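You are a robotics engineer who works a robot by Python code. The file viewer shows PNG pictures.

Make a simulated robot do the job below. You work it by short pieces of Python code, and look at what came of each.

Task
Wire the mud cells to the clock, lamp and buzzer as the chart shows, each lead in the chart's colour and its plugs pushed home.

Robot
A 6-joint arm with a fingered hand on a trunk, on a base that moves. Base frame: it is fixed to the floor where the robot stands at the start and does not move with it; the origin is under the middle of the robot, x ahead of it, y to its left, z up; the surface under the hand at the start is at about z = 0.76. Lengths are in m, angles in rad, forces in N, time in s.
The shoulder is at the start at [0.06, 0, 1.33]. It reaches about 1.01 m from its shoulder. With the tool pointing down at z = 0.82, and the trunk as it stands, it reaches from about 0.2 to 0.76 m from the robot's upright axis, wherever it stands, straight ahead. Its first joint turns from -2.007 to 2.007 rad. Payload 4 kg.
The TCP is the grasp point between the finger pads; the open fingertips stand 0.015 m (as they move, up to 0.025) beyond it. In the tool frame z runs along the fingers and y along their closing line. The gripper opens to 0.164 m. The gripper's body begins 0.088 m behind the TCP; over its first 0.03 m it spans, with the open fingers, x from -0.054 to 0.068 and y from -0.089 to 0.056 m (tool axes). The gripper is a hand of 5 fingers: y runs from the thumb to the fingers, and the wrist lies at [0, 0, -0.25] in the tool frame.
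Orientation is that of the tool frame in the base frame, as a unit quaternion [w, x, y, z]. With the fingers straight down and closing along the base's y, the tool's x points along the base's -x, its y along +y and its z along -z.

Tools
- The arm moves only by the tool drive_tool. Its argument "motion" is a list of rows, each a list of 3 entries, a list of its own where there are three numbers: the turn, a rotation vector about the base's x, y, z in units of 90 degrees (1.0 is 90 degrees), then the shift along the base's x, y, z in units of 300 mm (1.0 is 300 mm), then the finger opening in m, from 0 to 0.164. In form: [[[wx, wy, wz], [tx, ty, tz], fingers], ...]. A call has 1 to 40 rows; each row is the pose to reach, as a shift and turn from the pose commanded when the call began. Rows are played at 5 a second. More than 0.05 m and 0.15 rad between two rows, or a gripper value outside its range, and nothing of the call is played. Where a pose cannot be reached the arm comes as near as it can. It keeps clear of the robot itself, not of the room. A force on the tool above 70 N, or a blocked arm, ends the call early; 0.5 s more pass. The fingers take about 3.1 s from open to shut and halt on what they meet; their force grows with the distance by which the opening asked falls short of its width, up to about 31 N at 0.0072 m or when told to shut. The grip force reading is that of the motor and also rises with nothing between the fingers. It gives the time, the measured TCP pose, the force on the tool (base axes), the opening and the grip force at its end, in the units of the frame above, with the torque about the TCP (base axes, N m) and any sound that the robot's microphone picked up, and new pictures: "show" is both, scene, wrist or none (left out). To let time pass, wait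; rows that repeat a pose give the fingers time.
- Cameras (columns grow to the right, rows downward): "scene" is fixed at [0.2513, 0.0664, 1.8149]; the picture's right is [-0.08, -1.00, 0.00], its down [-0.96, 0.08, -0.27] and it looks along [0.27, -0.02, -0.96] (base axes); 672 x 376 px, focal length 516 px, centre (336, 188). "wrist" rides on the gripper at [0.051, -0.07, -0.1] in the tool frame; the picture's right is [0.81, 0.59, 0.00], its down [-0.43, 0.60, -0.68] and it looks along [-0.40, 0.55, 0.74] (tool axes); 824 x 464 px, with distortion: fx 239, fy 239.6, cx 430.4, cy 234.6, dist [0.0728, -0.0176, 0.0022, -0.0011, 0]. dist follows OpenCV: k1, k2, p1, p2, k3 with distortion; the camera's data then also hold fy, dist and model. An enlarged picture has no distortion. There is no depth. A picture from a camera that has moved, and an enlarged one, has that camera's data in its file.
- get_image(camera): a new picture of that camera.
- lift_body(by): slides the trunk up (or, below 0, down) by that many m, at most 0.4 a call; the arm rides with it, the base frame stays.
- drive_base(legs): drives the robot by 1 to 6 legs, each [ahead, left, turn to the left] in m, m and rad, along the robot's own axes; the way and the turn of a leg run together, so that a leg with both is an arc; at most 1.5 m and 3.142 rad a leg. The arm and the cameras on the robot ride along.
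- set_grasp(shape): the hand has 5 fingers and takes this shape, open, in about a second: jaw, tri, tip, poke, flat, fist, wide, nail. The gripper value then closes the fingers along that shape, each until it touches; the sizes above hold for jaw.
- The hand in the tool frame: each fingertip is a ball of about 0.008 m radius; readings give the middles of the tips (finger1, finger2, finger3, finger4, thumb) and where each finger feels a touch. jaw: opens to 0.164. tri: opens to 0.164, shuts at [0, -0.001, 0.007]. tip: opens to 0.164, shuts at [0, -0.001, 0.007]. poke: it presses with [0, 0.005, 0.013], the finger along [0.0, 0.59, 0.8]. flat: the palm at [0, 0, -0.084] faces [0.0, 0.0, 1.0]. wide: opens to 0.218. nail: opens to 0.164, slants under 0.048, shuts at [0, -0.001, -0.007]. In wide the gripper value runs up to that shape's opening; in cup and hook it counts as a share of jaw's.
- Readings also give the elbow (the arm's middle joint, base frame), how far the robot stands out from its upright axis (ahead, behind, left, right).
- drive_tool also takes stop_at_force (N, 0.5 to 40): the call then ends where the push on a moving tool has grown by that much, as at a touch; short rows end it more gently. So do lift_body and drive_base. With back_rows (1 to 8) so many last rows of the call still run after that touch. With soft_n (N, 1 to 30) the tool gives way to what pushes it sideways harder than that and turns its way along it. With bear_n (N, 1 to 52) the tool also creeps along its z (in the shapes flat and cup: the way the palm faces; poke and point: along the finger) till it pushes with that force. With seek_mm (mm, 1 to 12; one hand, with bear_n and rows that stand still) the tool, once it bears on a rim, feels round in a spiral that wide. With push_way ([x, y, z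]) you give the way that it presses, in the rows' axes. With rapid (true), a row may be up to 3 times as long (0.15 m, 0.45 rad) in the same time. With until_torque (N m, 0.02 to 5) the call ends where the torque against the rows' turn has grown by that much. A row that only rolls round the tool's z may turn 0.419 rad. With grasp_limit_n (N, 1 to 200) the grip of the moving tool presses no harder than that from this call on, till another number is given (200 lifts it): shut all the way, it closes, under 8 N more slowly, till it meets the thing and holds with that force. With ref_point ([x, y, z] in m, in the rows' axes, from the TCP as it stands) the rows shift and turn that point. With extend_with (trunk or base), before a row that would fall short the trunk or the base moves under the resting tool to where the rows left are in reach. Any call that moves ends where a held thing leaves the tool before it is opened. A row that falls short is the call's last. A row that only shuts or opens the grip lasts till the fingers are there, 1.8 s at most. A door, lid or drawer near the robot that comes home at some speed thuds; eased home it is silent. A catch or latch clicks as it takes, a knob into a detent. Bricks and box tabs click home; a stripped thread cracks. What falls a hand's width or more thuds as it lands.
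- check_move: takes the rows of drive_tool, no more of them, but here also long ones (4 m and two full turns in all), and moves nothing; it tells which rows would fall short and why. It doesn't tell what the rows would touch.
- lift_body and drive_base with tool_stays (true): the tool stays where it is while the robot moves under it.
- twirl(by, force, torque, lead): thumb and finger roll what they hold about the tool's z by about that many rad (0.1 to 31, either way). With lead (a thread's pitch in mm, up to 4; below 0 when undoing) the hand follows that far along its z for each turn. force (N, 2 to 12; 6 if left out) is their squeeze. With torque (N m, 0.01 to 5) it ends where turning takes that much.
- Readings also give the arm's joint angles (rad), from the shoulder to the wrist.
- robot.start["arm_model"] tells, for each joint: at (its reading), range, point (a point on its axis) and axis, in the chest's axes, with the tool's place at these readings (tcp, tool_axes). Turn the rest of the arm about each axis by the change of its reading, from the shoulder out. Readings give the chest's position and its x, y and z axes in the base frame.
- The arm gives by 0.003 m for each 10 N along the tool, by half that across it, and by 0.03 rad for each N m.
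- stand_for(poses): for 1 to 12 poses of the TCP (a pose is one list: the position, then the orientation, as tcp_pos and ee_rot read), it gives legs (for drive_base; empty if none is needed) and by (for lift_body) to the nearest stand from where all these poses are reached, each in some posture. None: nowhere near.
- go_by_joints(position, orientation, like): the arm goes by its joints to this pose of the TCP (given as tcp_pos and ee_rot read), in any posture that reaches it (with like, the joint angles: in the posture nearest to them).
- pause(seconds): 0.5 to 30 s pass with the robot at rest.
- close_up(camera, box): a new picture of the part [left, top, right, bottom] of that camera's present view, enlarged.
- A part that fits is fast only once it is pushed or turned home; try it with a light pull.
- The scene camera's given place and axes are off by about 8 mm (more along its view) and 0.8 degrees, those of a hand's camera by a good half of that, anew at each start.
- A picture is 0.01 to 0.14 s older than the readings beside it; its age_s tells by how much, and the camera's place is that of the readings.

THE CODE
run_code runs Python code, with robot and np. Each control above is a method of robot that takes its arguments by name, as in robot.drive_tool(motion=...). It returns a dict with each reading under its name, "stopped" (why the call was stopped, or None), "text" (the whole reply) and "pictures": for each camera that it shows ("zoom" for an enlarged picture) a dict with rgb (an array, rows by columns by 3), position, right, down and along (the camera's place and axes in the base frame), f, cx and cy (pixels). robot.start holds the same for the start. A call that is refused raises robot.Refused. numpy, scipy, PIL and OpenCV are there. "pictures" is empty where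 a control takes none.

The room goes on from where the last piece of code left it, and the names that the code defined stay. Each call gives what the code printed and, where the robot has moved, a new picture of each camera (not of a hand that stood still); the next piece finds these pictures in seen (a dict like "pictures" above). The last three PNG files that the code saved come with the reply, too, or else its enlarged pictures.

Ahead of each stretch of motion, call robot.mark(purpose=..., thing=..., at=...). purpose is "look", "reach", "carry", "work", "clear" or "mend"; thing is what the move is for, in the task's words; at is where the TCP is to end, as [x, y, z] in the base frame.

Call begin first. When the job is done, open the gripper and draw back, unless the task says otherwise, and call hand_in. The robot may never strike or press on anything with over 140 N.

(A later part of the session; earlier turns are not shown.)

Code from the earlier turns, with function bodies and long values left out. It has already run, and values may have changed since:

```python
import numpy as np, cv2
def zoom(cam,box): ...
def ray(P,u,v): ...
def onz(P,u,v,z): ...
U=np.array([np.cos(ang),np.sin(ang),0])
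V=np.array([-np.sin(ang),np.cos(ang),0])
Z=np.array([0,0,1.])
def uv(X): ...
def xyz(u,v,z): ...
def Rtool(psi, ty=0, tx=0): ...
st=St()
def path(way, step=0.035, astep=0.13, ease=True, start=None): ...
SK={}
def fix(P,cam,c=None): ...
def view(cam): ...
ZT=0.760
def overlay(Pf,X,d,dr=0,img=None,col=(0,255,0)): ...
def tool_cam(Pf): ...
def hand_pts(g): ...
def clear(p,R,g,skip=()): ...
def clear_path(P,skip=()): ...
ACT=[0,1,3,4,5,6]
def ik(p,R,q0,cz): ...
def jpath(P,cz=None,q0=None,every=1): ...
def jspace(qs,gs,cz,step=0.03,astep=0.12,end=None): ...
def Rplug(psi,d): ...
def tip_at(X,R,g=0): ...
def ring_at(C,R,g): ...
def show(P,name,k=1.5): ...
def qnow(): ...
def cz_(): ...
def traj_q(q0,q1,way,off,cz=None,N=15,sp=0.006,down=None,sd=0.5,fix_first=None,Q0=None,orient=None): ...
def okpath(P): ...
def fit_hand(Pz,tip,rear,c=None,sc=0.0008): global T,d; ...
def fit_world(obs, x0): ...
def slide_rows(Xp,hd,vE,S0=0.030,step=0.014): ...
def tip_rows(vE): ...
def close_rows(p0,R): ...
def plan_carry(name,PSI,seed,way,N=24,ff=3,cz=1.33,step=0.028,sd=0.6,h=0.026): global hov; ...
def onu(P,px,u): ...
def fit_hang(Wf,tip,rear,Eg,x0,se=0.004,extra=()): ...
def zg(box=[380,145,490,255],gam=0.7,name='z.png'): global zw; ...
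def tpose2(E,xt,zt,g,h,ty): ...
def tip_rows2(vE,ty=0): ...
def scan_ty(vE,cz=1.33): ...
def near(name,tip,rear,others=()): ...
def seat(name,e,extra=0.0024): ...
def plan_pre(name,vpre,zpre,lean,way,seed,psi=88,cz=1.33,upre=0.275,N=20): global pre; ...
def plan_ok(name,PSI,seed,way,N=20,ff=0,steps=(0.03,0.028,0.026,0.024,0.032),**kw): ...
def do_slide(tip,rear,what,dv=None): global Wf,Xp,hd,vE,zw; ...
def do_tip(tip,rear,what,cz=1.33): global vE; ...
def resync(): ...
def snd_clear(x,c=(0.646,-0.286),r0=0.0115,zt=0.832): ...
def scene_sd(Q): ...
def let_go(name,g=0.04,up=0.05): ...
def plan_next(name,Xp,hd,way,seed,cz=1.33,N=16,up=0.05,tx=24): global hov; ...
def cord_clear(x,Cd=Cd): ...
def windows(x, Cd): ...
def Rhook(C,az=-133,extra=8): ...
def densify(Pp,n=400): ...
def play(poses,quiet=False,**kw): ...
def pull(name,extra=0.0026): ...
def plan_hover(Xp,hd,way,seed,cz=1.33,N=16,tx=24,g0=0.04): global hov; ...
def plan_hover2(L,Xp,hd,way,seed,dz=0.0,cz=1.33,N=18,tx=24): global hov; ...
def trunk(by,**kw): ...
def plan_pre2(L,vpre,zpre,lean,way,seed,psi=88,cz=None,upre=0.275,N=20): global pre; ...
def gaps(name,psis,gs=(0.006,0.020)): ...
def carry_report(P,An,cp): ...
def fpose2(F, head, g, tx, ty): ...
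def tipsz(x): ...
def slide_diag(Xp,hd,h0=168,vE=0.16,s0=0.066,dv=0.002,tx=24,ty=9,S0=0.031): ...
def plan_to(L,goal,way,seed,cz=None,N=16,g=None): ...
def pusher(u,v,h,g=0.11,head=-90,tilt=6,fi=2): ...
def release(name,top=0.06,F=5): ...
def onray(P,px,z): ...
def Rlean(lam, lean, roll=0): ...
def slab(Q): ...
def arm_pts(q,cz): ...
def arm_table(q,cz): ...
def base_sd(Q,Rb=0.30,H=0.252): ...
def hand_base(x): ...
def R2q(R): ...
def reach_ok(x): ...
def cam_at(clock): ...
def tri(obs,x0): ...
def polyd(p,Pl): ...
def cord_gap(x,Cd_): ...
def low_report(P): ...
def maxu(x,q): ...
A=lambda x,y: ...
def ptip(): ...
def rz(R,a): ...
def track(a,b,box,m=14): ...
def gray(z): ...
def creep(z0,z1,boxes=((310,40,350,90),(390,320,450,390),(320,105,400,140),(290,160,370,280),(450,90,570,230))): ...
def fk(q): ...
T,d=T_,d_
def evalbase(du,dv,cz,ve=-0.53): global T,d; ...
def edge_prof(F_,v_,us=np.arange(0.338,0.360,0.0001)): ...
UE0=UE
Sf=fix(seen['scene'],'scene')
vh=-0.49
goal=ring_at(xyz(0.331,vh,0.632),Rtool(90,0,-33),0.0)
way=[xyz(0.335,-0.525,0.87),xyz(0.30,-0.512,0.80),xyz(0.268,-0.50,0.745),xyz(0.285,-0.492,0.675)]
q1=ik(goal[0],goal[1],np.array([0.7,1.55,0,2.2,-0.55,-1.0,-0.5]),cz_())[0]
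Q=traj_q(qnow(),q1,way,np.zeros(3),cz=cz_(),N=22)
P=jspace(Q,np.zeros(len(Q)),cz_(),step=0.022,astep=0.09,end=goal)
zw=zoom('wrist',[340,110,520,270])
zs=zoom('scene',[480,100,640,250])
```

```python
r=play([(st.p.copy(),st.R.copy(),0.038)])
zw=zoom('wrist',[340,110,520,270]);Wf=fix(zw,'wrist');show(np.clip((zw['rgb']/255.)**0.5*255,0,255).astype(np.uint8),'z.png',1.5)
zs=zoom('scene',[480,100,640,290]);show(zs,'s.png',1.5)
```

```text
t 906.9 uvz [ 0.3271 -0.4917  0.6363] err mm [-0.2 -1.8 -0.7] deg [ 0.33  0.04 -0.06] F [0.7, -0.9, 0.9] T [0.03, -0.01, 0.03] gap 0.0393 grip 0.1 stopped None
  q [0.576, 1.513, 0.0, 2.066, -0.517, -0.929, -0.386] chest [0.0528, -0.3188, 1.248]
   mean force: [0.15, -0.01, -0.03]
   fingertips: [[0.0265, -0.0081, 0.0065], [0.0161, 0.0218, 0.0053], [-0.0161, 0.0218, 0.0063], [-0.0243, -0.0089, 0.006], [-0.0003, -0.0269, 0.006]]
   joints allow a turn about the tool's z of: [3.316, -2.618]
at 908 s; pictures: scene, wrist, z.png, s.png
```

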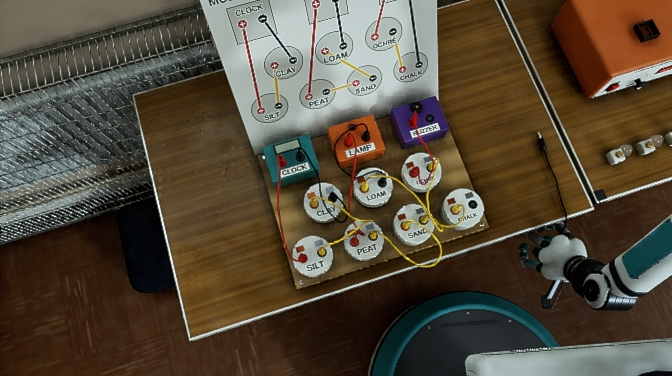

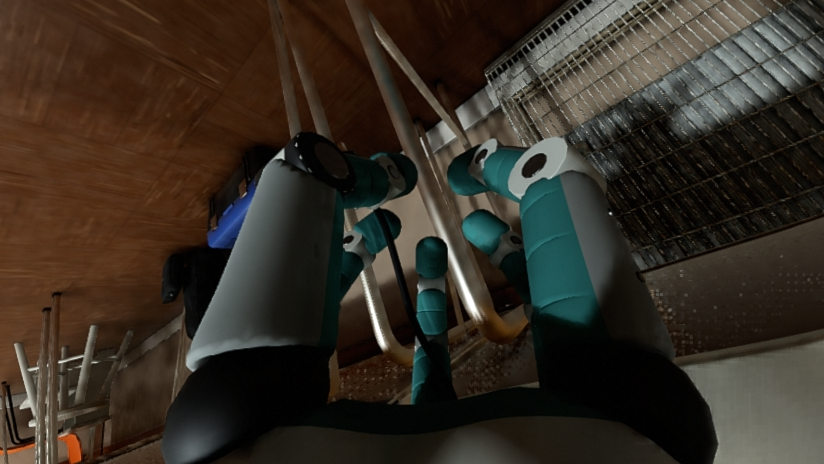

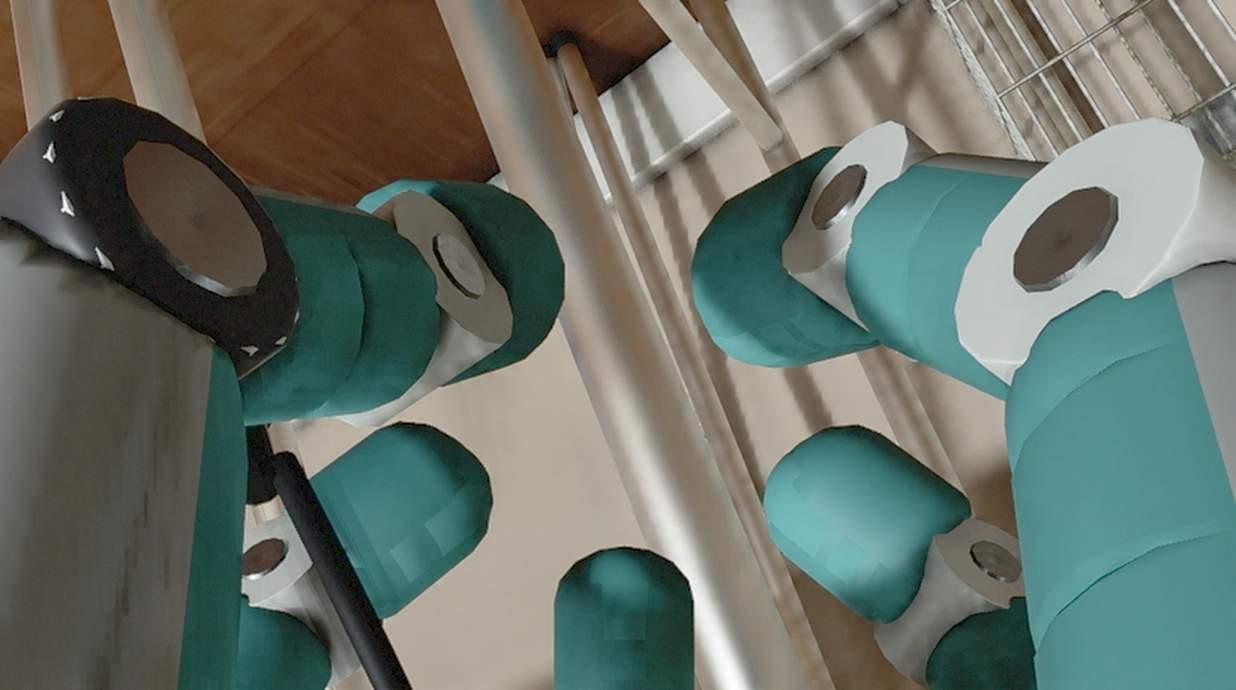

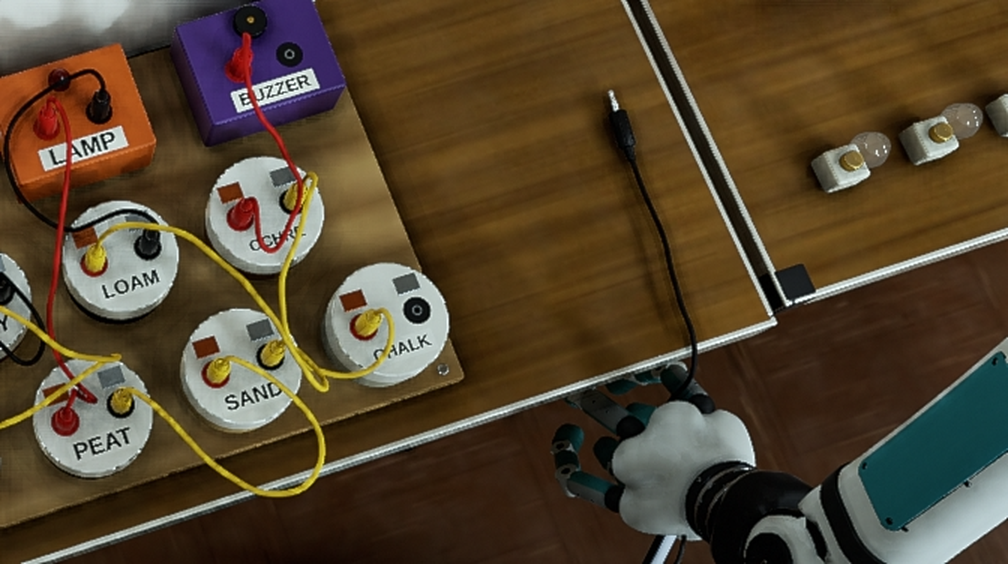

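```python
w=view('wrist');Wt=tool_cam(w);
zw2=zoom('wrist',[330,170,500,410]);show(np.clip((zw2['rgb']/255.)**0.45*255,0,255).astype(np.uint8),'z.png',1.5)
zs=zoom('scene',[520,190,610,280]);Sf=fix(zs,'scene');show(np.clip((zs['rgb']/255.)**0.6*255,0,255).astype(np.uint8),'s.png',1.5)
Pt=tool_cam(zw)
for px in ((283,460),(330,550),(400,685)):
    dr=ray(Pt,*A(*px));dr/=np.linalg.norm(dr)
    print(px,[((Pt['position']+t*dr).round(3).tolist(),uv(st.p+st.R@(Pt['position']+t*dr)).round(3).tolist()) for t in (0.10,0.12,0.14)])
```

```text
(283, 460) [([-0.012, -0.037, -0.025], [0.283, -0.502, 0.638]), ([-0.023, -0.031, -0.01], [0.296, -0.513, 0.628]), ([-0.035, -0.025, 0.005], [0.309, -0.525, 0.619])]
(330, 550) [([-0.013, -0.029, -0.03], [0.287, -0.503, 0.646]), ([-0.025, -0.022, -0.015], [0.301, -0.515, 0.638]), ([-0.037, -0.014, -0.001], [0.315, -0.527, 0.63])]
(400, 685) [([-0.013, -0.018, -0.038], [0.293, -0.503, 0.659]), ([-0.025, -0.008, -0.025], [0.308, -0.515, 0.654]), ([-0.037, 0.002, -0.013], [0.323, -0.527, 0.649])]
at 909 s; pictures: z.png, s.png
```

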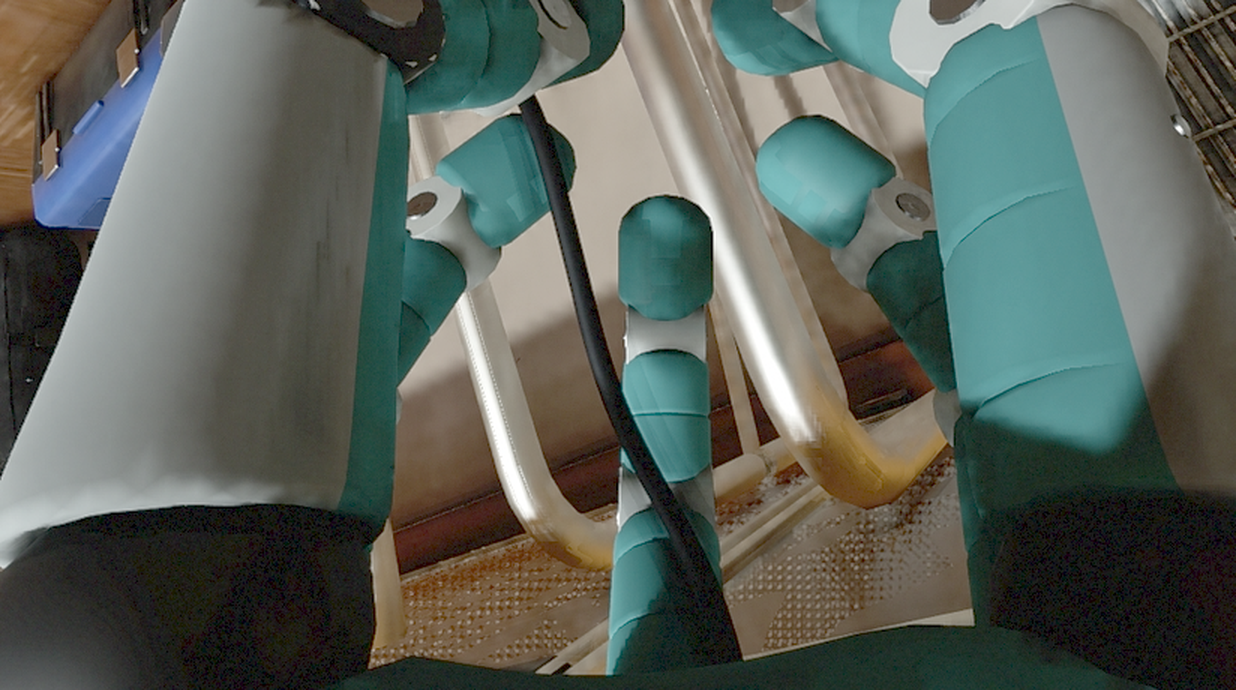

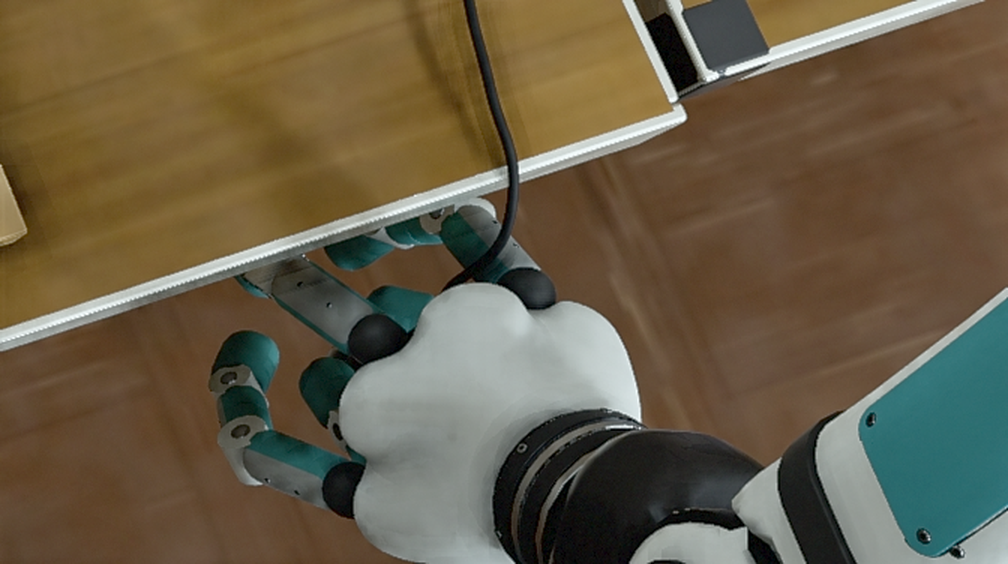

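```python
Sf=fix(zs,'scene');print('edge crossing',uv(onz(Sf,*A(513,170),ZT+0.003)).round(3))
x=ring_at(xyz(0.312,-0.514,0.618),Rtool(90,0,-31),0.046);P=path([x],step=0.012);print([clear(*x_)[0] for x_ in P]);assert okpath(P)
robot.mark(purpose='mend',thing='black lead, take its hanging plug by the body',at=[float(a) for a in P[-1][0]])
r=play(P)
zw=zoom('wrist',[340,110,520,270]);Wf=fix(zw,'wrist');show(np.clip((zw['rgb']/255.)**0.5*255,0,255).astype(np.uint8),'z.png',1.5)
zs=zoom('scene',[490,120,640,290]);show(zs,'s.png',1.5)
```

```text
edge crossing [ 0.348 -0.515  0.763]
[0.0136, 0.0204, 0.0271, 0.0305]
t 909.8 uvz [ 0.3081 -0.515   0.6236] err mm [-0.5 -1.2  0.5] deg [ 0.08 -0.29 -0.04] F [-0.4, 0.4, 0.3] T [0.0, 0.01, -0.01] gap 0.0467 grip 0.1 stopped None
  q [0.681, 1.531, 0.0, 2.021, -0.572, -0.855, -0.431] chest [0.0526, -0.3191, 1.248]
   fingertips: [[0.0289, -0.0094, 0.0063], [0.0182, 0.0251, 0.0056], [-0.0192, 0.0254, 0.0054], [-0.0286, -0.0102, 0.0067], [0.0001, -0.0311, 0.0066]]
   joints allow a turn about the tool's z of: [3.316, -2.443]
at 910 s; pictures: scene, wrist, z.png, s.png
```

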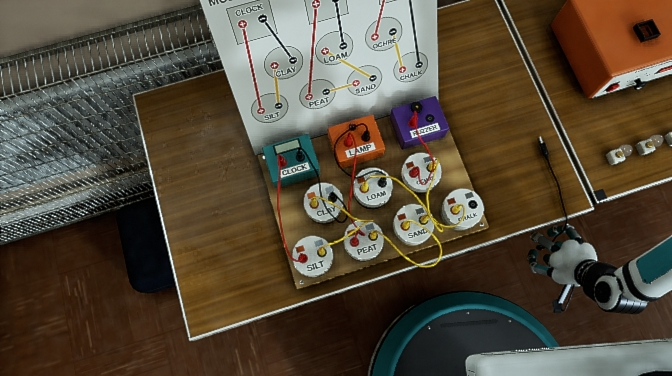

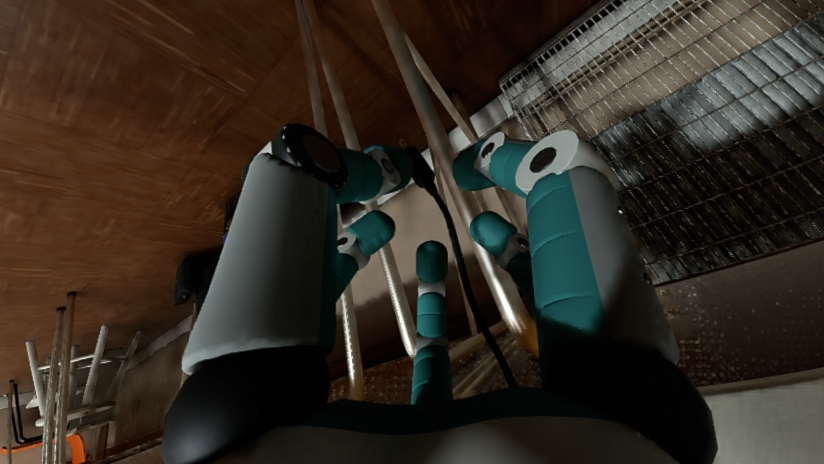

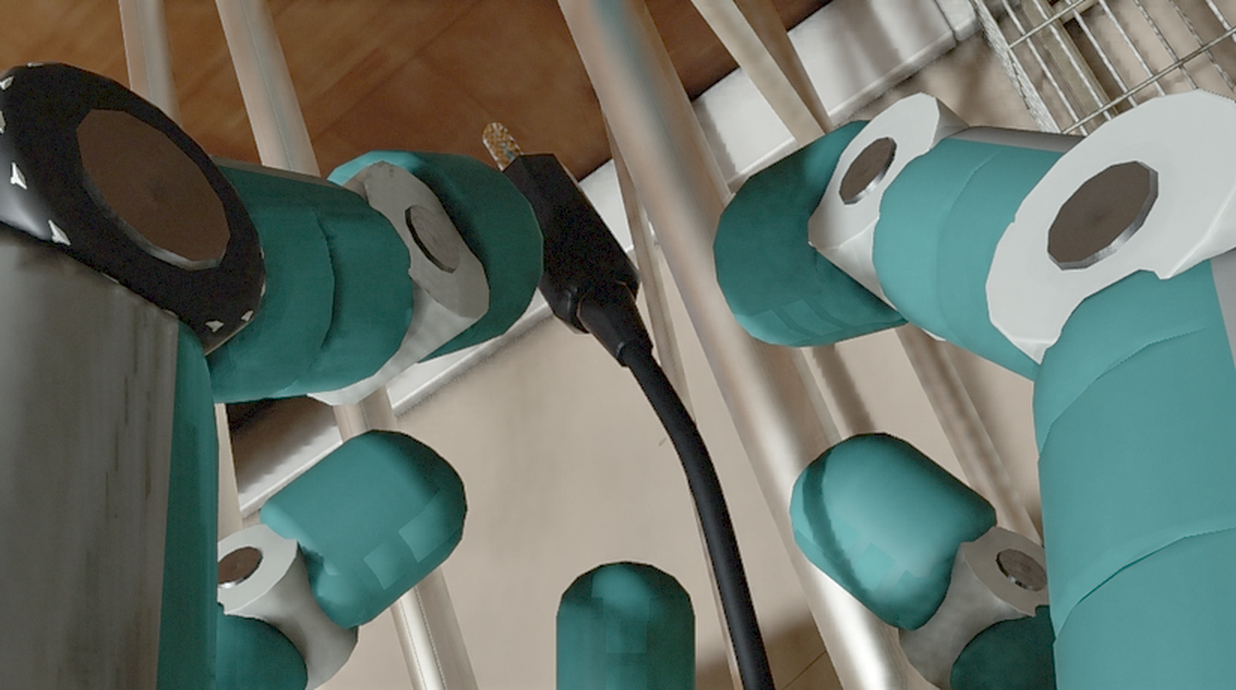

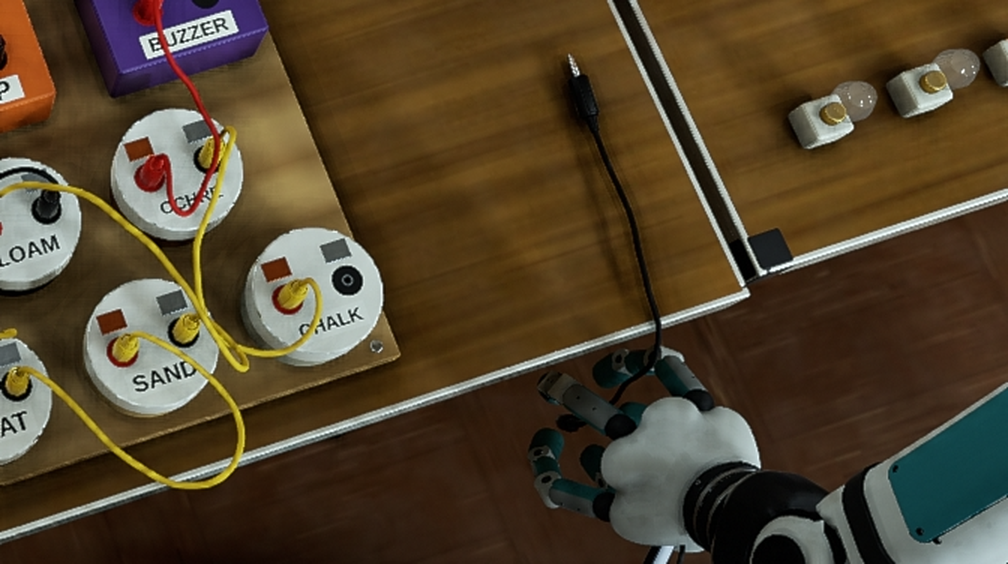

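```python
Sf=fix(zs,'scene')
def qtip():
    z=zoom('scene',[520,115,580,215]);F=fix(z,'scene');im=z['rgb'].astype(int)
    ys,xs=np.nonzero((im[...,2]>150)&(im[...,0]>150))
    X=np.array([uv(onz(F,x,y,ZT+0.006)) for x,y in zip(xs[::3],ys[::3])]);X=X[(X[:,1]>-0.555)&(X[:,1]<-0.50)&(X[:,0]>0.37)]
    return X[:,0].max()
q_old=uv(onz(Sf,*A(571,56),ZT+0.006))[0]
tp,dn=fit_world([(Wf,0,A(492,125),0.3),(Wf,0.055,A(637,353),0.3),(Sf,0.018,A(562,424),2.5),(Sf,0.07,A(614,399),3.0)],xyz(0.31,-0.51,0.55))
print('Q tip then %.4f now %.4f'%(q_old,qtip()))
zw=zoom('wrist',[340,110,520,270]);Wf=fix(zw,'wrist');im=overlay(Wf,tp,dn);show(np.clip((np.array(im)/255.)**0.5*255,0,255).astype(np.uint8),'o.png',1.5)
```

```text
tip [ 0.3207 -0.5209  0.5514] dir [ 0.105 -0.199 -0.974] sd [0.0014 0.0004 0.0013 0.0161 0.0076] cost 51.1
Q tip then 0.5271 now 0.5276
at 910 s; pictures: o.png
```

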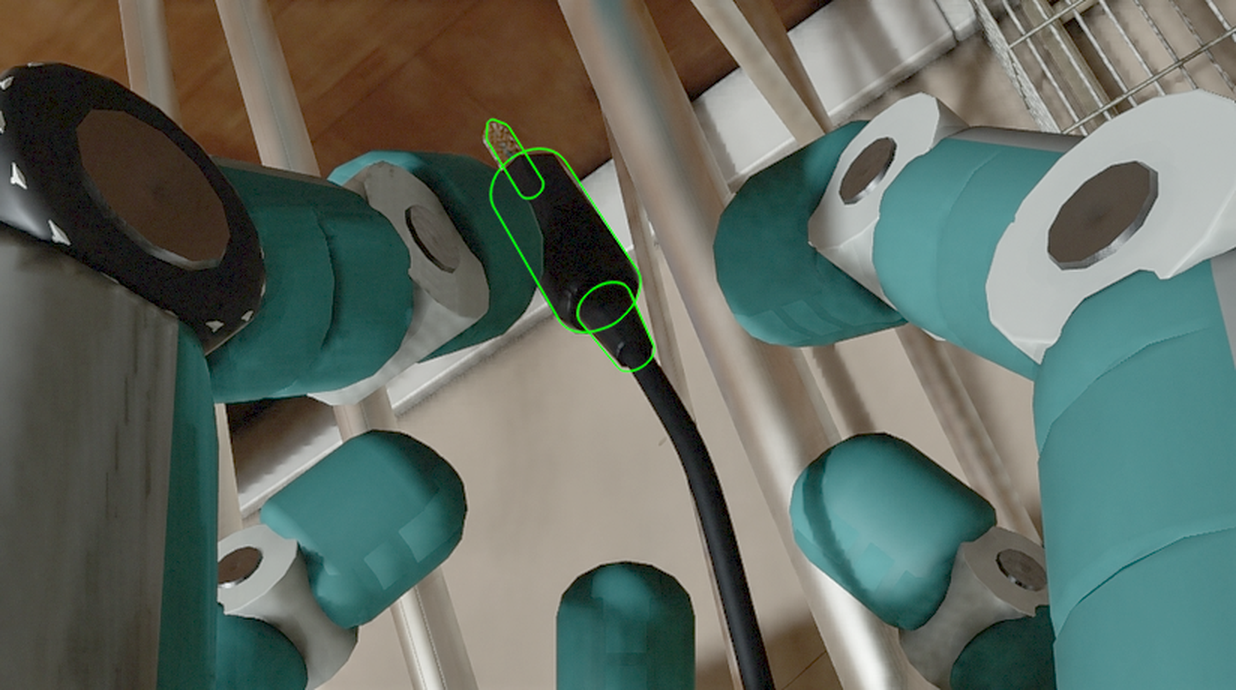

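```python
zs=zoom('scene',[520,220,600,265]);Sf=fix(zs,'scene');im=overlay(Sf,tp,dn);show(np.clip((zs['rgb']/255.)**0.45*255,0,255).astype(np.uint8),'s.png',1.5);show(np.clip((np.array(im)/255.)**0.45*255,0,255).astype(np.uint8),'o.png',1.5)
```

```text
at 910 s; pictures: s.png, o.png
```

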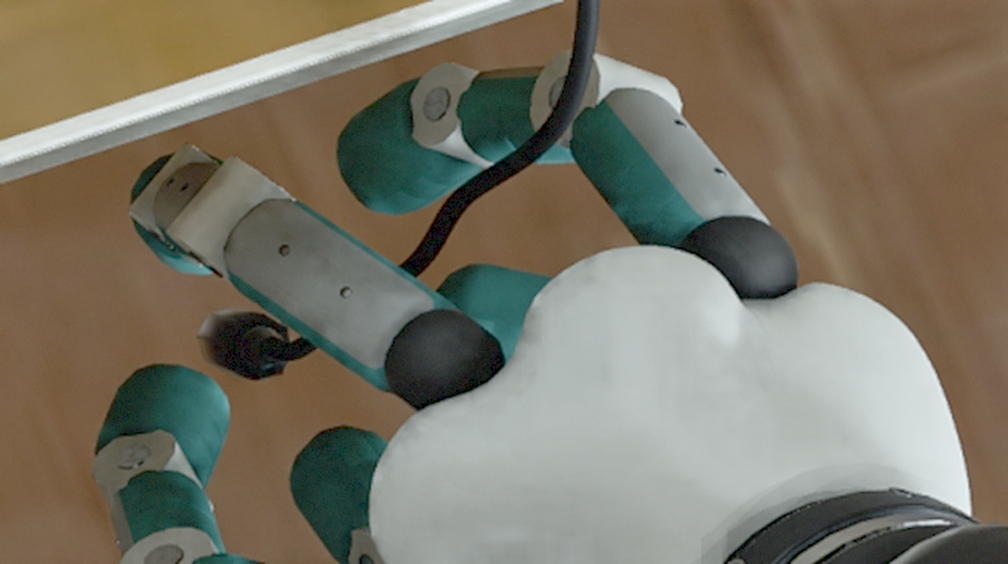

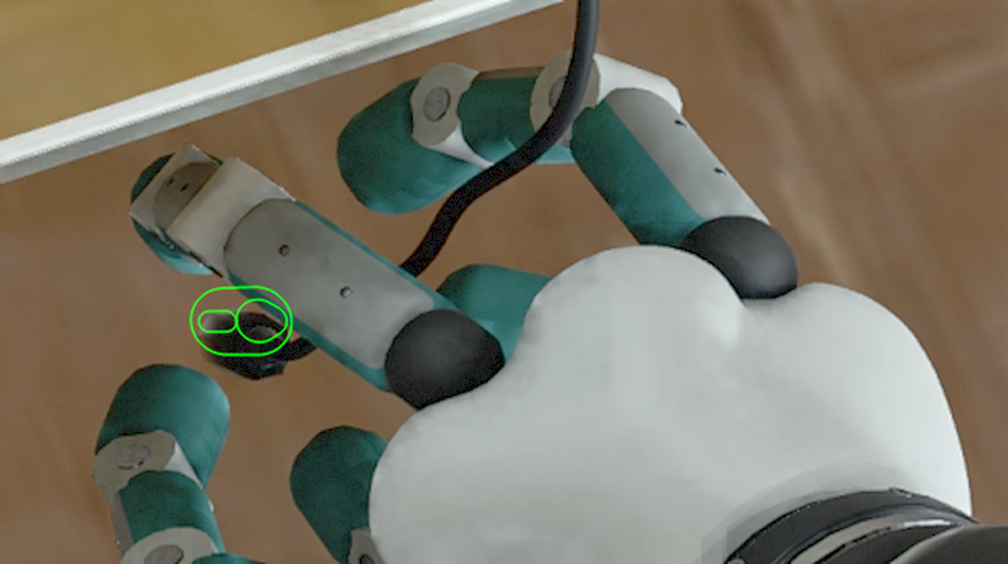

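```python
tp,dn=fit_world([(Wf,0,A(492,125),0.3),(Wf,0.055,A(637,353),0.3),(Sf,0.018,A(230,340),1.5),(Sf,0.055,A(274,350),1.2)],xyz(0.31,-0.51,0.55))
Cg=tp-0.036*dn;Rg=Rtool(90,7,-30);print('d in tool',(Rg.T@dn).round(2),'ring',uv(Cg).round(4))
x=ring_at(Cg+0.002*U,Rg,0.042);Pg=path([x],step=0.010,astep=0.06);print(len(Pg),[clear(*x_)[0] for x_ in Pg]);assert okpath(Pg)
r=play(Pg);print('Q tip',qtip())
zw=zoom('wrist',[340,110,520,270]);Wf=fix(zw,'wrist');im=overlay(Wf,tp,dn);show(np.clip((np.array(im)/255.)**0.5*255,0,255).astype(np.uint8),'o.png',1.5)
zs=zoom('scene',[510,220,590,265]);Sf=fix(zs,'scene');im=overlay(Sf,tp,dn);show(np.clip((np.array(im)/255.)**0.45*255,0,255).astype(np.uint8),'s.png',1.5)
```

```text
tip [ 0.3175 -0.5195  0.5548] dir [ 0.142 -0.216 -0.966] sd [0.0008 0.0003 0.0007 0.0109 0.0076] cost 0.3
d in tool [-0.1  -0.37  0.92] ring [ 0.3124 -0.5117  0.5895]
4 [0.0331, 0.0374, 0.0387, 0.0396]
t 911.1 uvz [ 0.3099 -0.5133  0.5944] err mm [-0.9 -2.5 -0.3] deg [0.24 0.07 0.24] F [0.6, 0.9, -0.3] T [0.02, 0.03, 0.0] gap 0.0419 grip 0.1 stopped None
  q [0.576, 1.621, 0.0, 1.965, -0.368, -0.935, -0.545] chest [0.0527, -0.3188, 1.248]
   fingertips: [[0.0265, -0.0092, 0.0072], [0.017, 0.0235, 0.0069], [-0.0165, 0.0226, 0.0074], [-0.0266, -0.0089, 0.0076], [0.0008, -0.0289, 0.006]]
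   joints allow a turn about the tool's z of: [3.491, -2.443]
Q tip 0.5277463343703427
at 911 s; pictures: scene, wrist, o.png, s.png
```

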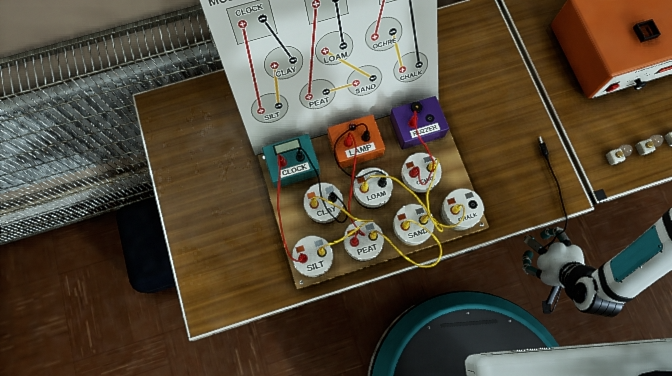

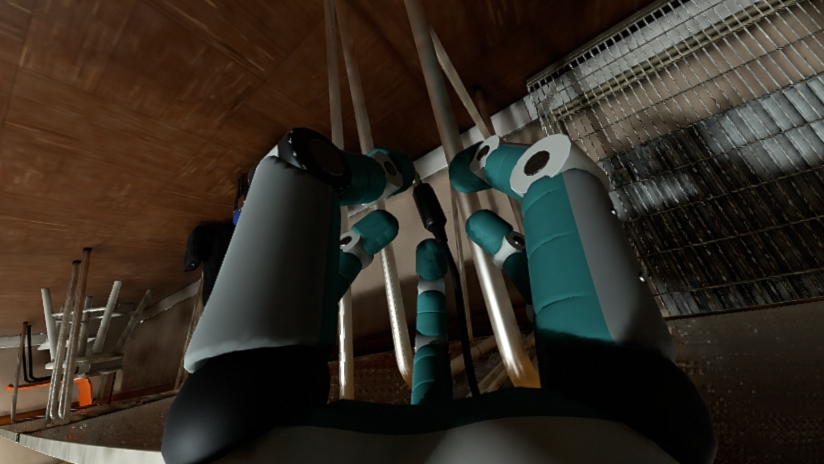

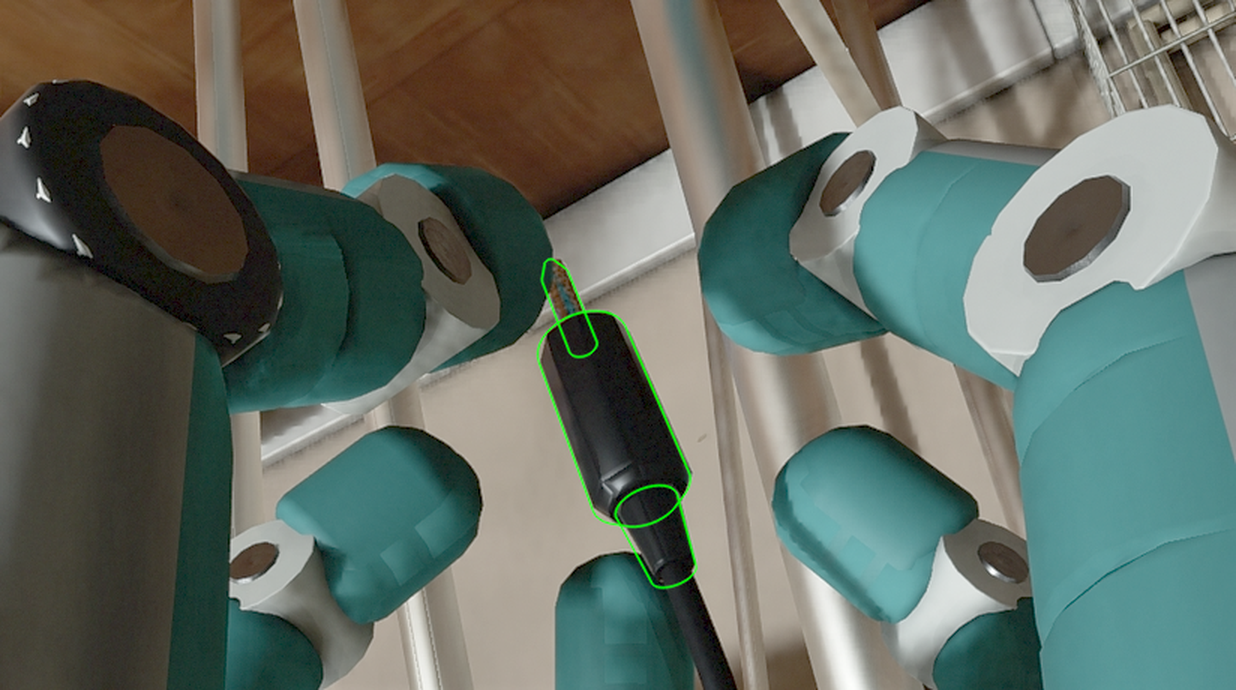

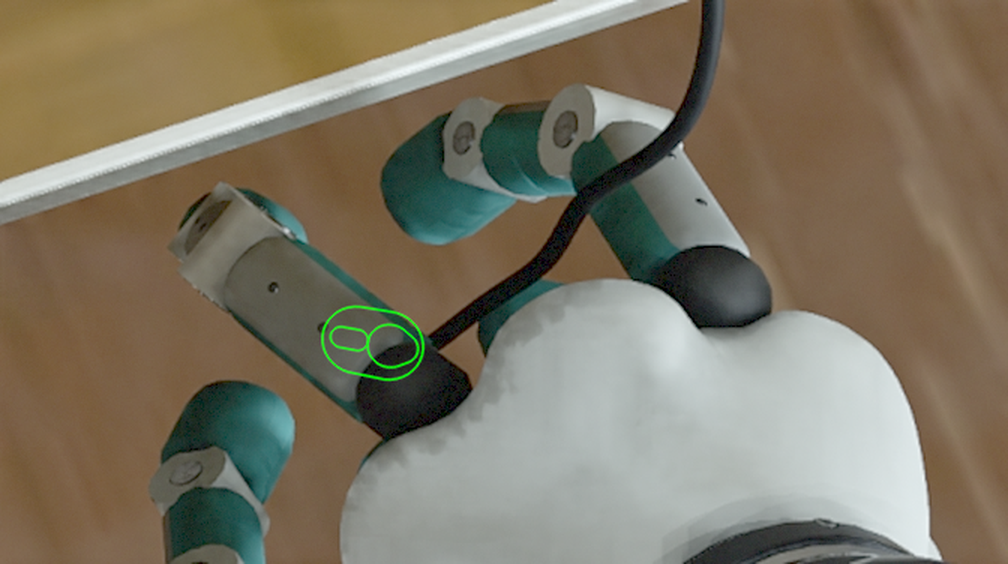

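```python
r=play([(st.p.copy(),st.R.copy(),0.0)],grasp_limit_n=15);zg(gam=0.45)
```

```text
t 912.8 uvz [ 0.3105 -0.5132  0.5945] err mm [-0.4 -2.3 -0.2] deg [0.24 0.07 0.24] F [0.8, 0.4, -0.8] T [0.0, -0.01, -0.02] gap 0.0069 grip 15.1 stopped None
  q [0.574, 1.621, 0.0, 1.965, -0.368, -0.935, -0.543] chest [0.0528, -0.3188, 1.248]
   mean force: [0.06, -0.13, 0.14]
   fingertips: [[0.0111, -0.0039, 0.0066], [0.0066, 0.01, 0.0069], [-0.0072, 0.0088, 0.008], [-0.0114, -0.0039, 0.0062], [-0.0008, -0.0121, 0.0059]]
   touch: [[0.0058, -0.0019, 0.0069], [0.0037, 0.006, 0.0065], [-0.0036, 0.0047, 0.0064], [-0.0061, -0.0027, 0.0079], [0.0006, -0.0061, 0.0067]]
   joints allow a turn about the tool's z of: [3.491, -2.443]
at 913 s; pictures: scene, wrist, z.png
```

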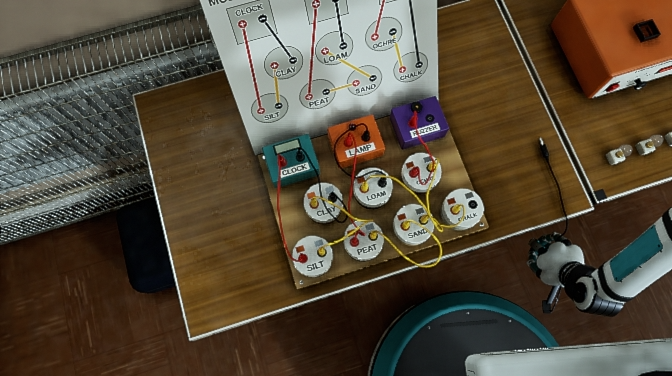

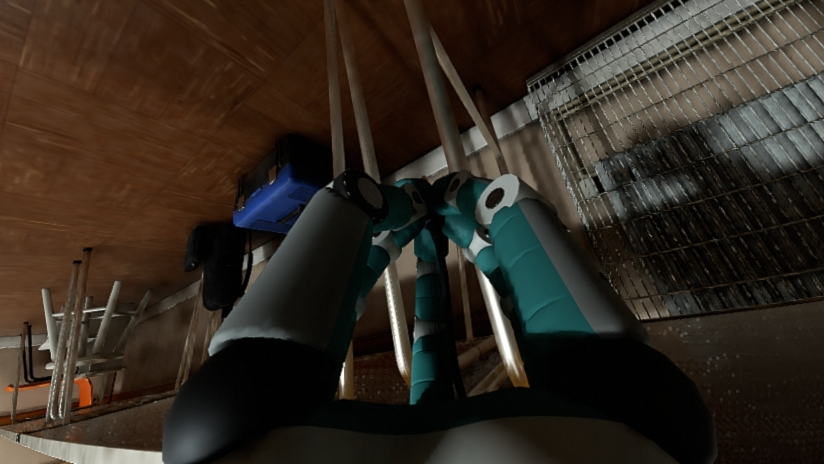

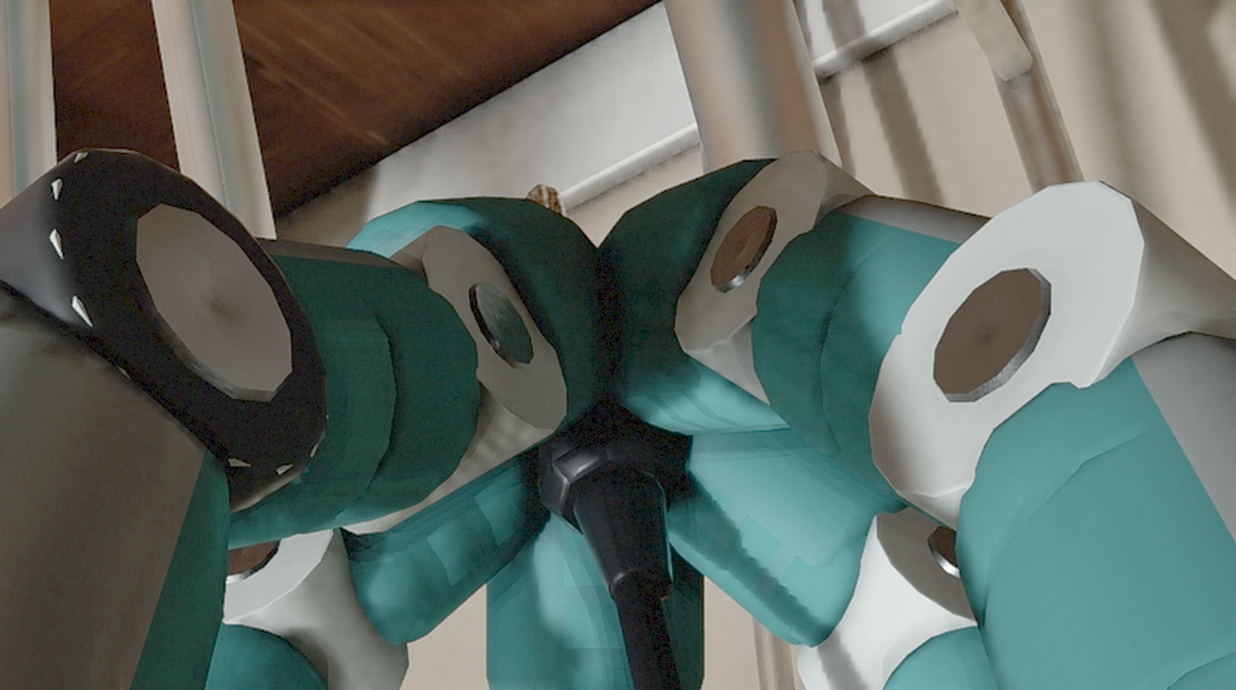

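```python
fit_hand(zw,A(541,188),A(641,586))
gaps('CHALK-',[-190,-180,-170,-160,-150,-140,-130,-120,-112,-105,-98])
for ps in (-105,-110,-115,-170,-180):
    x=tip_at(SK['CHALK-']-0.018*Z,Rplug(ps,d),0.006);q,e,_=ik(x[0],x[1],np.array([0.0,1.0,0,1.8,0.2,0.85,-2.8]),cz_());print(ps,q[ACT].round(2))
```

```text
T [-0.0018 -0.0069  0.0432] d [-0.064 -0.192  0.979] tilt 11.7 sd [0.0004 0.0004 0.0009 0.0074 0.0102] cost 0.3
 s of fingers [0.0372, 0.0393, 0.0371, 0.0362, 0.0356] world dir [ 0.32 -0.17 -0.93]
-190 [[(7.5, 'plugCHALK+', 'f2.1'), (7.7, 'CHALK', 'f5.0')], [(5.5, 'plugCHALK+', 'f2.1'), (6.4, 'CHALK', 'f5.0')]]
-180 [[(7.7, 'CHALK', 'f5.0'), (11.2, 'plugCHALK+', 'f2.1')], [(6.4, 'CHALK', 'f5.0'), (8.7, 'plugCHALK+', 'f2.0')]]
-170 [[(7.7, 'CHALK', 'f5.0'), (9.2, 'plugCHALK+', 'f3.0')], [(5.9, 'plugCHALK+', 'f3.0'), (6.4, 'CHALK', 'f5.0')]]
-160 [[(4.9, 'plugCHALK+', 'f3.1'), (7.7, 'CHALK', 'f5.0')], [(2.5, 'plugCHALK+', 'f3.1'), (6.4, 'CHALK', 'f5.0')]]
-150 [[(0.8, 'plugCHALK+', 'f3.1'), (7.7, 'CHALK', 'f5.0')], [(-2.7, 'plugCHALK+', 'f3.1'), (6.4, 'CHALK', 'f5.0')]]
-140 [[(-2.0, 'plugCHALK+', 'f3.1'), (7.7, 'CHALK', 'f5.0')], [(-6.6, 'plugCHALK+', 'f3.1'), (6.4, 'CHALK', 'f5.0')]]
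-130 [[(-2.5, 'plugCHALK+', 'f3.1'), (7.7, 'CHALK', 'f5.0')], [(-6.6, 'plugCHALK+', 'f3.1'), (6.4, 'CHALK', 'f5.0')]]
-120 [[(-0.7, 'plugCHALK+', 'f3.1'), (7.7, 'CHALK', 'f5.0')], [(-2.7, 'plugCHALK+', 'f3.1'), (6.4, 'CHALK', 'f5.0')]]
-112 [[(2.1, 'plugCHALK+', 'f3.1'), (7.7, 'CHALK', 'f5.0')], [(1.5, 'plugCHALK+', 'f3.1'), (6.4, 'CHALK', 'f5.0')]]
-105 [[(5.2, 'plugCHALK+', 'f3.1'), (7.7, 'CHALK', 'f5.0')], [(5.3, 'plugCHALK+', 'f3.1'), (6.4, 'CHALK', 'f5.0')]]
-98 [[(5.0, 'plugCHALK+', 'f4.0'), (7.7, 'CHALK', 'f5.0')], [(3.0, 'plugCHALK+', 'f4.0'), (6.4, 'CHALK', 'f5.0')]]
-105 [-0.26  0.8   2.05 -0.01  0.5  -2.84]
-110 [-0.25  0.8   2.05  0.02  0.5  -2.79]
-115 [-0.24  0.8   2.05  0.05  0.5  -2.74]
-170 [-0.15  0.77  2.13  0.45  0.4  -2.26]
-180 [-0.13  0.76  2.15  0.55  0.36 -2.19]
at 913 s; pictures: none, as the robot has not moved
```

```python
PSI=-103
print(uv(st.p+st.R@T).round(3))
way=[xyz(0.285,-0.515,0.585),xyz(0.266,-0.505,0.70),xyz(0.275,-0.495,0.85),xyz(0.298,-0.48,0.98),xyz(0.298,-0.45,1.045),xyz(0.28,-0.39,1.035),xyz(0.272,-0.348,0.96),xyz(0.29,-0.33,0.885),xyz(0.34,-0.324,0.868),xyz(0.40,-0.321,0.862)]
P=plan_ok('CHALK-',PSI,[-0.26,0.75,0,2.05,0.0,0.55,-2.86],way,N=34,ff=2,h=0.026,cz=cz_(),steps=(0.036,0.038,0.034,0.04))
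cp=clear_path(P);jpath(P,every=4);carry_report(P,xyz(0.40,-0.525,0.76),cp)
```

```text
[ 0.327 -0.518  0.554]
end q [-0.27  0.68  0.    2.09 -0.02  0.58 -2.86]
min clearance (0.0228, 'plugCHALK+', 'f4.0', 28) of 29 rows
0 [ 0.61  1.6   2.01 -0.37 -0.92 -0.58] dq 0.05 e 0.0000 margin 0.49 elbow [ 0.27 -0.59  1.2 ] wrist [ 0.18 -0.48  0.82]
4 [ 0.56  1.15  2.34 -0.3  -0.54 -0.87] dq 0.11 e 0.0000 margin 0.23 elbow [ 0.28 -0.57  1.36] wrist [ 0.21 -0.5   0.96]
8 [ 0.39  0.75  2.44 -0.19 -0.04 -1.2 ] dq 0.14 e 0.0001 margin 0.12 elbow [ 0.26 -0.49  1.48] wrist [ 0.27 -0.5   1.07]
12 [ 0.29  0.34  2.43 -0.05  0.54 -1.66] dq 0.13 e 0.0000 margin 0.14 elbow [ 0.17 -0.41  1.57] wrist [ 0.33 -0.5   1.21]
16 [ 0.21  0.    2.4   0.03  0.96 -2.08] dq 0.09 e 0.0000 margin 0.17 elbow [ 0.07 -0.35  1.6 ] wrist [ 0.35 -0.48  1.33]
20 [-0.01  0.15  2.43  0.11  0.95 -2.37] dq 0.09 e 0.0000 margin 0.13 elbow [ 0.13 -0.35  1.59] wrist [ 0.37 -0.41  1.27]
24 [-0.2   0.55  2.32  0.09  0.66 -2.65] dq 0.07 e 0.0000 margin 0.25 elbow [ 0.26 -0.34  1.53] wrist [ 0.4  -0.34  1.15]
28 [-0.27  0.68  2.09 -0.02  0.58 -2.86] dq 0.04 e 0.0000 margin 0.14 elbow [ 0.29 -0.32  1.5 ] wrist [ 0.47 -0.32  1.14]
max dq 0.16 max e 0.0002 min margin 0.12
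0 [ 0.31  -0.517  0.563] tilt 20 win 3 anchor -9 dist 0.181 (0.0488, 'table', 'body')
1 [ 0.284 -0.515  0.588] tilt 16 win 5 anchor -9 dist 0.177 (0.0581, 'table', 'f3.2')
2 [ 0.273 -0.512  0.619] tilt 13 win 10 anchor -9 dist 0.163 (0.0494, 'table', 'f3.2')
3 [ 0.268 -0.509  0.648] tilt 10 win 15 anchor -10 dist 0.151 (0.0458, 'table', 'f3.2')
4 [ 0.266 -0.507  0.676] tilt 9 win 21 anchor -11 dist 0.143 (0.0421, 'table', 'f3.2')
5 [ 0.265 -0.505  0.702] tilt 8 win 27 anchor -12 dist 0.139 (0.0458, 'table', 'f3.1')
6 [ 0.266 -0.504  0.727] tilt 9 win 32 anchor -13 dist 0.138 (0.0533, 'table', 'f3.1')
7 [ 0.267 -0.502  0.753] tilt 10 win 38 anchor -14 dist 0.142 (0.0635, 'table', 'f3.0')
8 [ 0.269 -0.5    0.781] tilt 11 win 44 anchor -15 dist 0.150 (0.0773, 'table', 'f3.0')
9 [ 0.271 -0.499  0.812] tilt 12 win 50 anchor -16 dist 0.165 (0.0976, 'table', 'f3.0')
10 [ 0.274 -0.496  0.846] tilt 13 win 57 anchor -18 dist 0.186 (0.1254, 'table', 'f3.0')
11 [ 0.279 -0.493  0.882] tilt 13 win 63 anchor -20 dist 0.212 (0.1563, 'table', 'f3.0')
12 [ 0.287 -0.49   0.917] tilt 13 win 68 anchor -23 dist 0.239 (0.1878, 'table', 'f4.0')
13 [ 0.294 -0.486  0.952] tilt 12 win 74 anchor -25 dist 0.268 (0.2206, 'table', 'f4.0')
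14 [ 0.297 -0.479  0.987] tilt 10 win 80 anchor -29 dist 0.301 (0.2478, 'CHALK', 'f3.0')
15 [ 0.299 -0.468  1.021] tilt 9 win 86 anchor -33 dist 0.335 (0.2704, 'plugCHALK+', 'f3.0')
16 [ 0.298 -0.45   1.042] tilt 8 win 92 anchor -39 dist 0.359 (0.2764, 'plugCHALK+', 'f3.0')
17 [ 0.291 -0.425  1.044] tilt 7 win 98 anchor -45 dist 0.368 (0.2687, 'plugCHALK+', 'f3.0')
18 [ 0.283 -0.399  1.037] tilt 9 win 104 anchor -49 dist 0.371 (0.255, 'plugCHALK+', 'f4.0')
19 [ 0.277 -0.378  1.023] tilt 10 win 110 anchor -52 dist 0.367 (0.2382, 'plugCHALK+', 'f4.0')
20 [ 0.273 -0.362  0.997] tilt 12 win 116 anchor -54 dist 0.352 (0.2123, 'plugCHALK+', 'f4.1')
21 [ 0.272 -0.35   0.964] tilt 13 win 123 anchor -56 dist 0.332 (0.1801, 'plugCHALK+', 'f4.1')
22 [ 0.276 -0.34   0.93 ] tilt 13 win 129 anchor -59 dist 0.310 (0.1463, 'plugCHALK+', 'f4.2')
23 [ 0.284 -0.333  0.898] tilt 12 win 136 anchor -61 dist 0.290 (0.115, 'plugCHALK+', 'f4.2')
24 [ 0.303 -0.328  0.878] tilt 10 win 144 anchor -66 dist 0.276 (0.0903, 'plugCHALK+', 'f4.2')
25 [ 0.336 -0.324  0.869] tilt 7 win 150 anchor -74 dist 0.265 (0.069, 'plugCHALK+', 'f4.1')
26 [ 0.371 -0.322  0.865] tilt 4 win 157 anchor -83 dist 0.260 (0.0487, 'plugCHALK+', 'f4.0')
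27 [ 0.407 -0.321  0.857] tilt 1 win 163 anchor -92 dist 0.255 (0.0297, 'plugCHALK+', 'f4.0')
28 [ 0.422 -0.321  0.848] tilt 0 win 167 anchor -96 dist 0.250 (0.0228, 'plugCHALK+', 'f4.0')
at 913 s; pictures: scene, wrist
```

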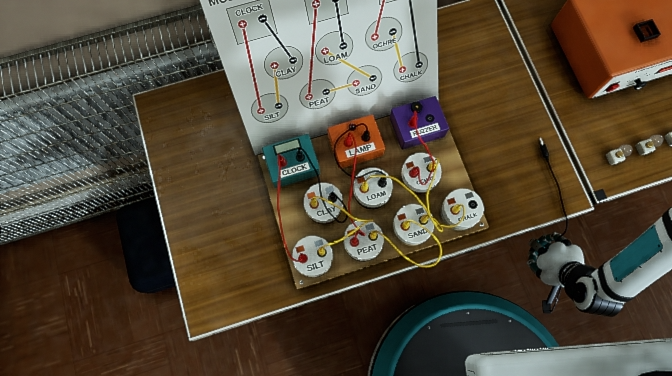

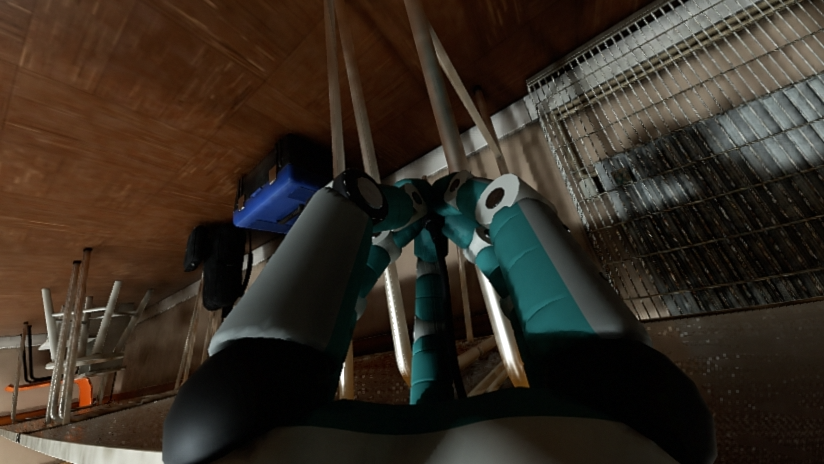

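```python
robot.mark(purpose='carry',thing='black lead to CHALK -',at=[float(a) for a in P[-1][0]])
r=play(P);zg([380,110,490,255],gam=0.7)
```

```text
t 919.3 uvz [ 0.4259 -0.3194  0.8903] err mm [ 1.8  1.2 -1.4] deg [-0.05  0.14 -0.03] F [-0.1, 0.4, -0.1] T [-0.04, -0.02, 0.0] gap 0.0082 grip 15.2 stopped None
  q [-0.272, 0.677, 0.0, 2.086, -0.017, 0.581, -2.859] chest [0.054, -0.3139, 1.2492]
   fingertips: [[0.0111, -0.0039, 0.0066], [0.0075, 0.009, 0.0056], [-0.0068, 0.0086, 0.0066], [-0.0114, -0.0039, 0.0062], [0.0002, -0.0111, 0.0059]]
   touch: [[0.0063, -0.0016, 0.0067], [0.004, 0.0051, 0.0047], [-0.0035, 0.0049, 0.0061], [-0.0076, -0.0022, 0.0074], [0.0, -0.006, 0.0055]]
   joints allow a turn about the tool's z of: [5.76, -0.175]
at 920 s; pictures: scene, wrist, z.png
```

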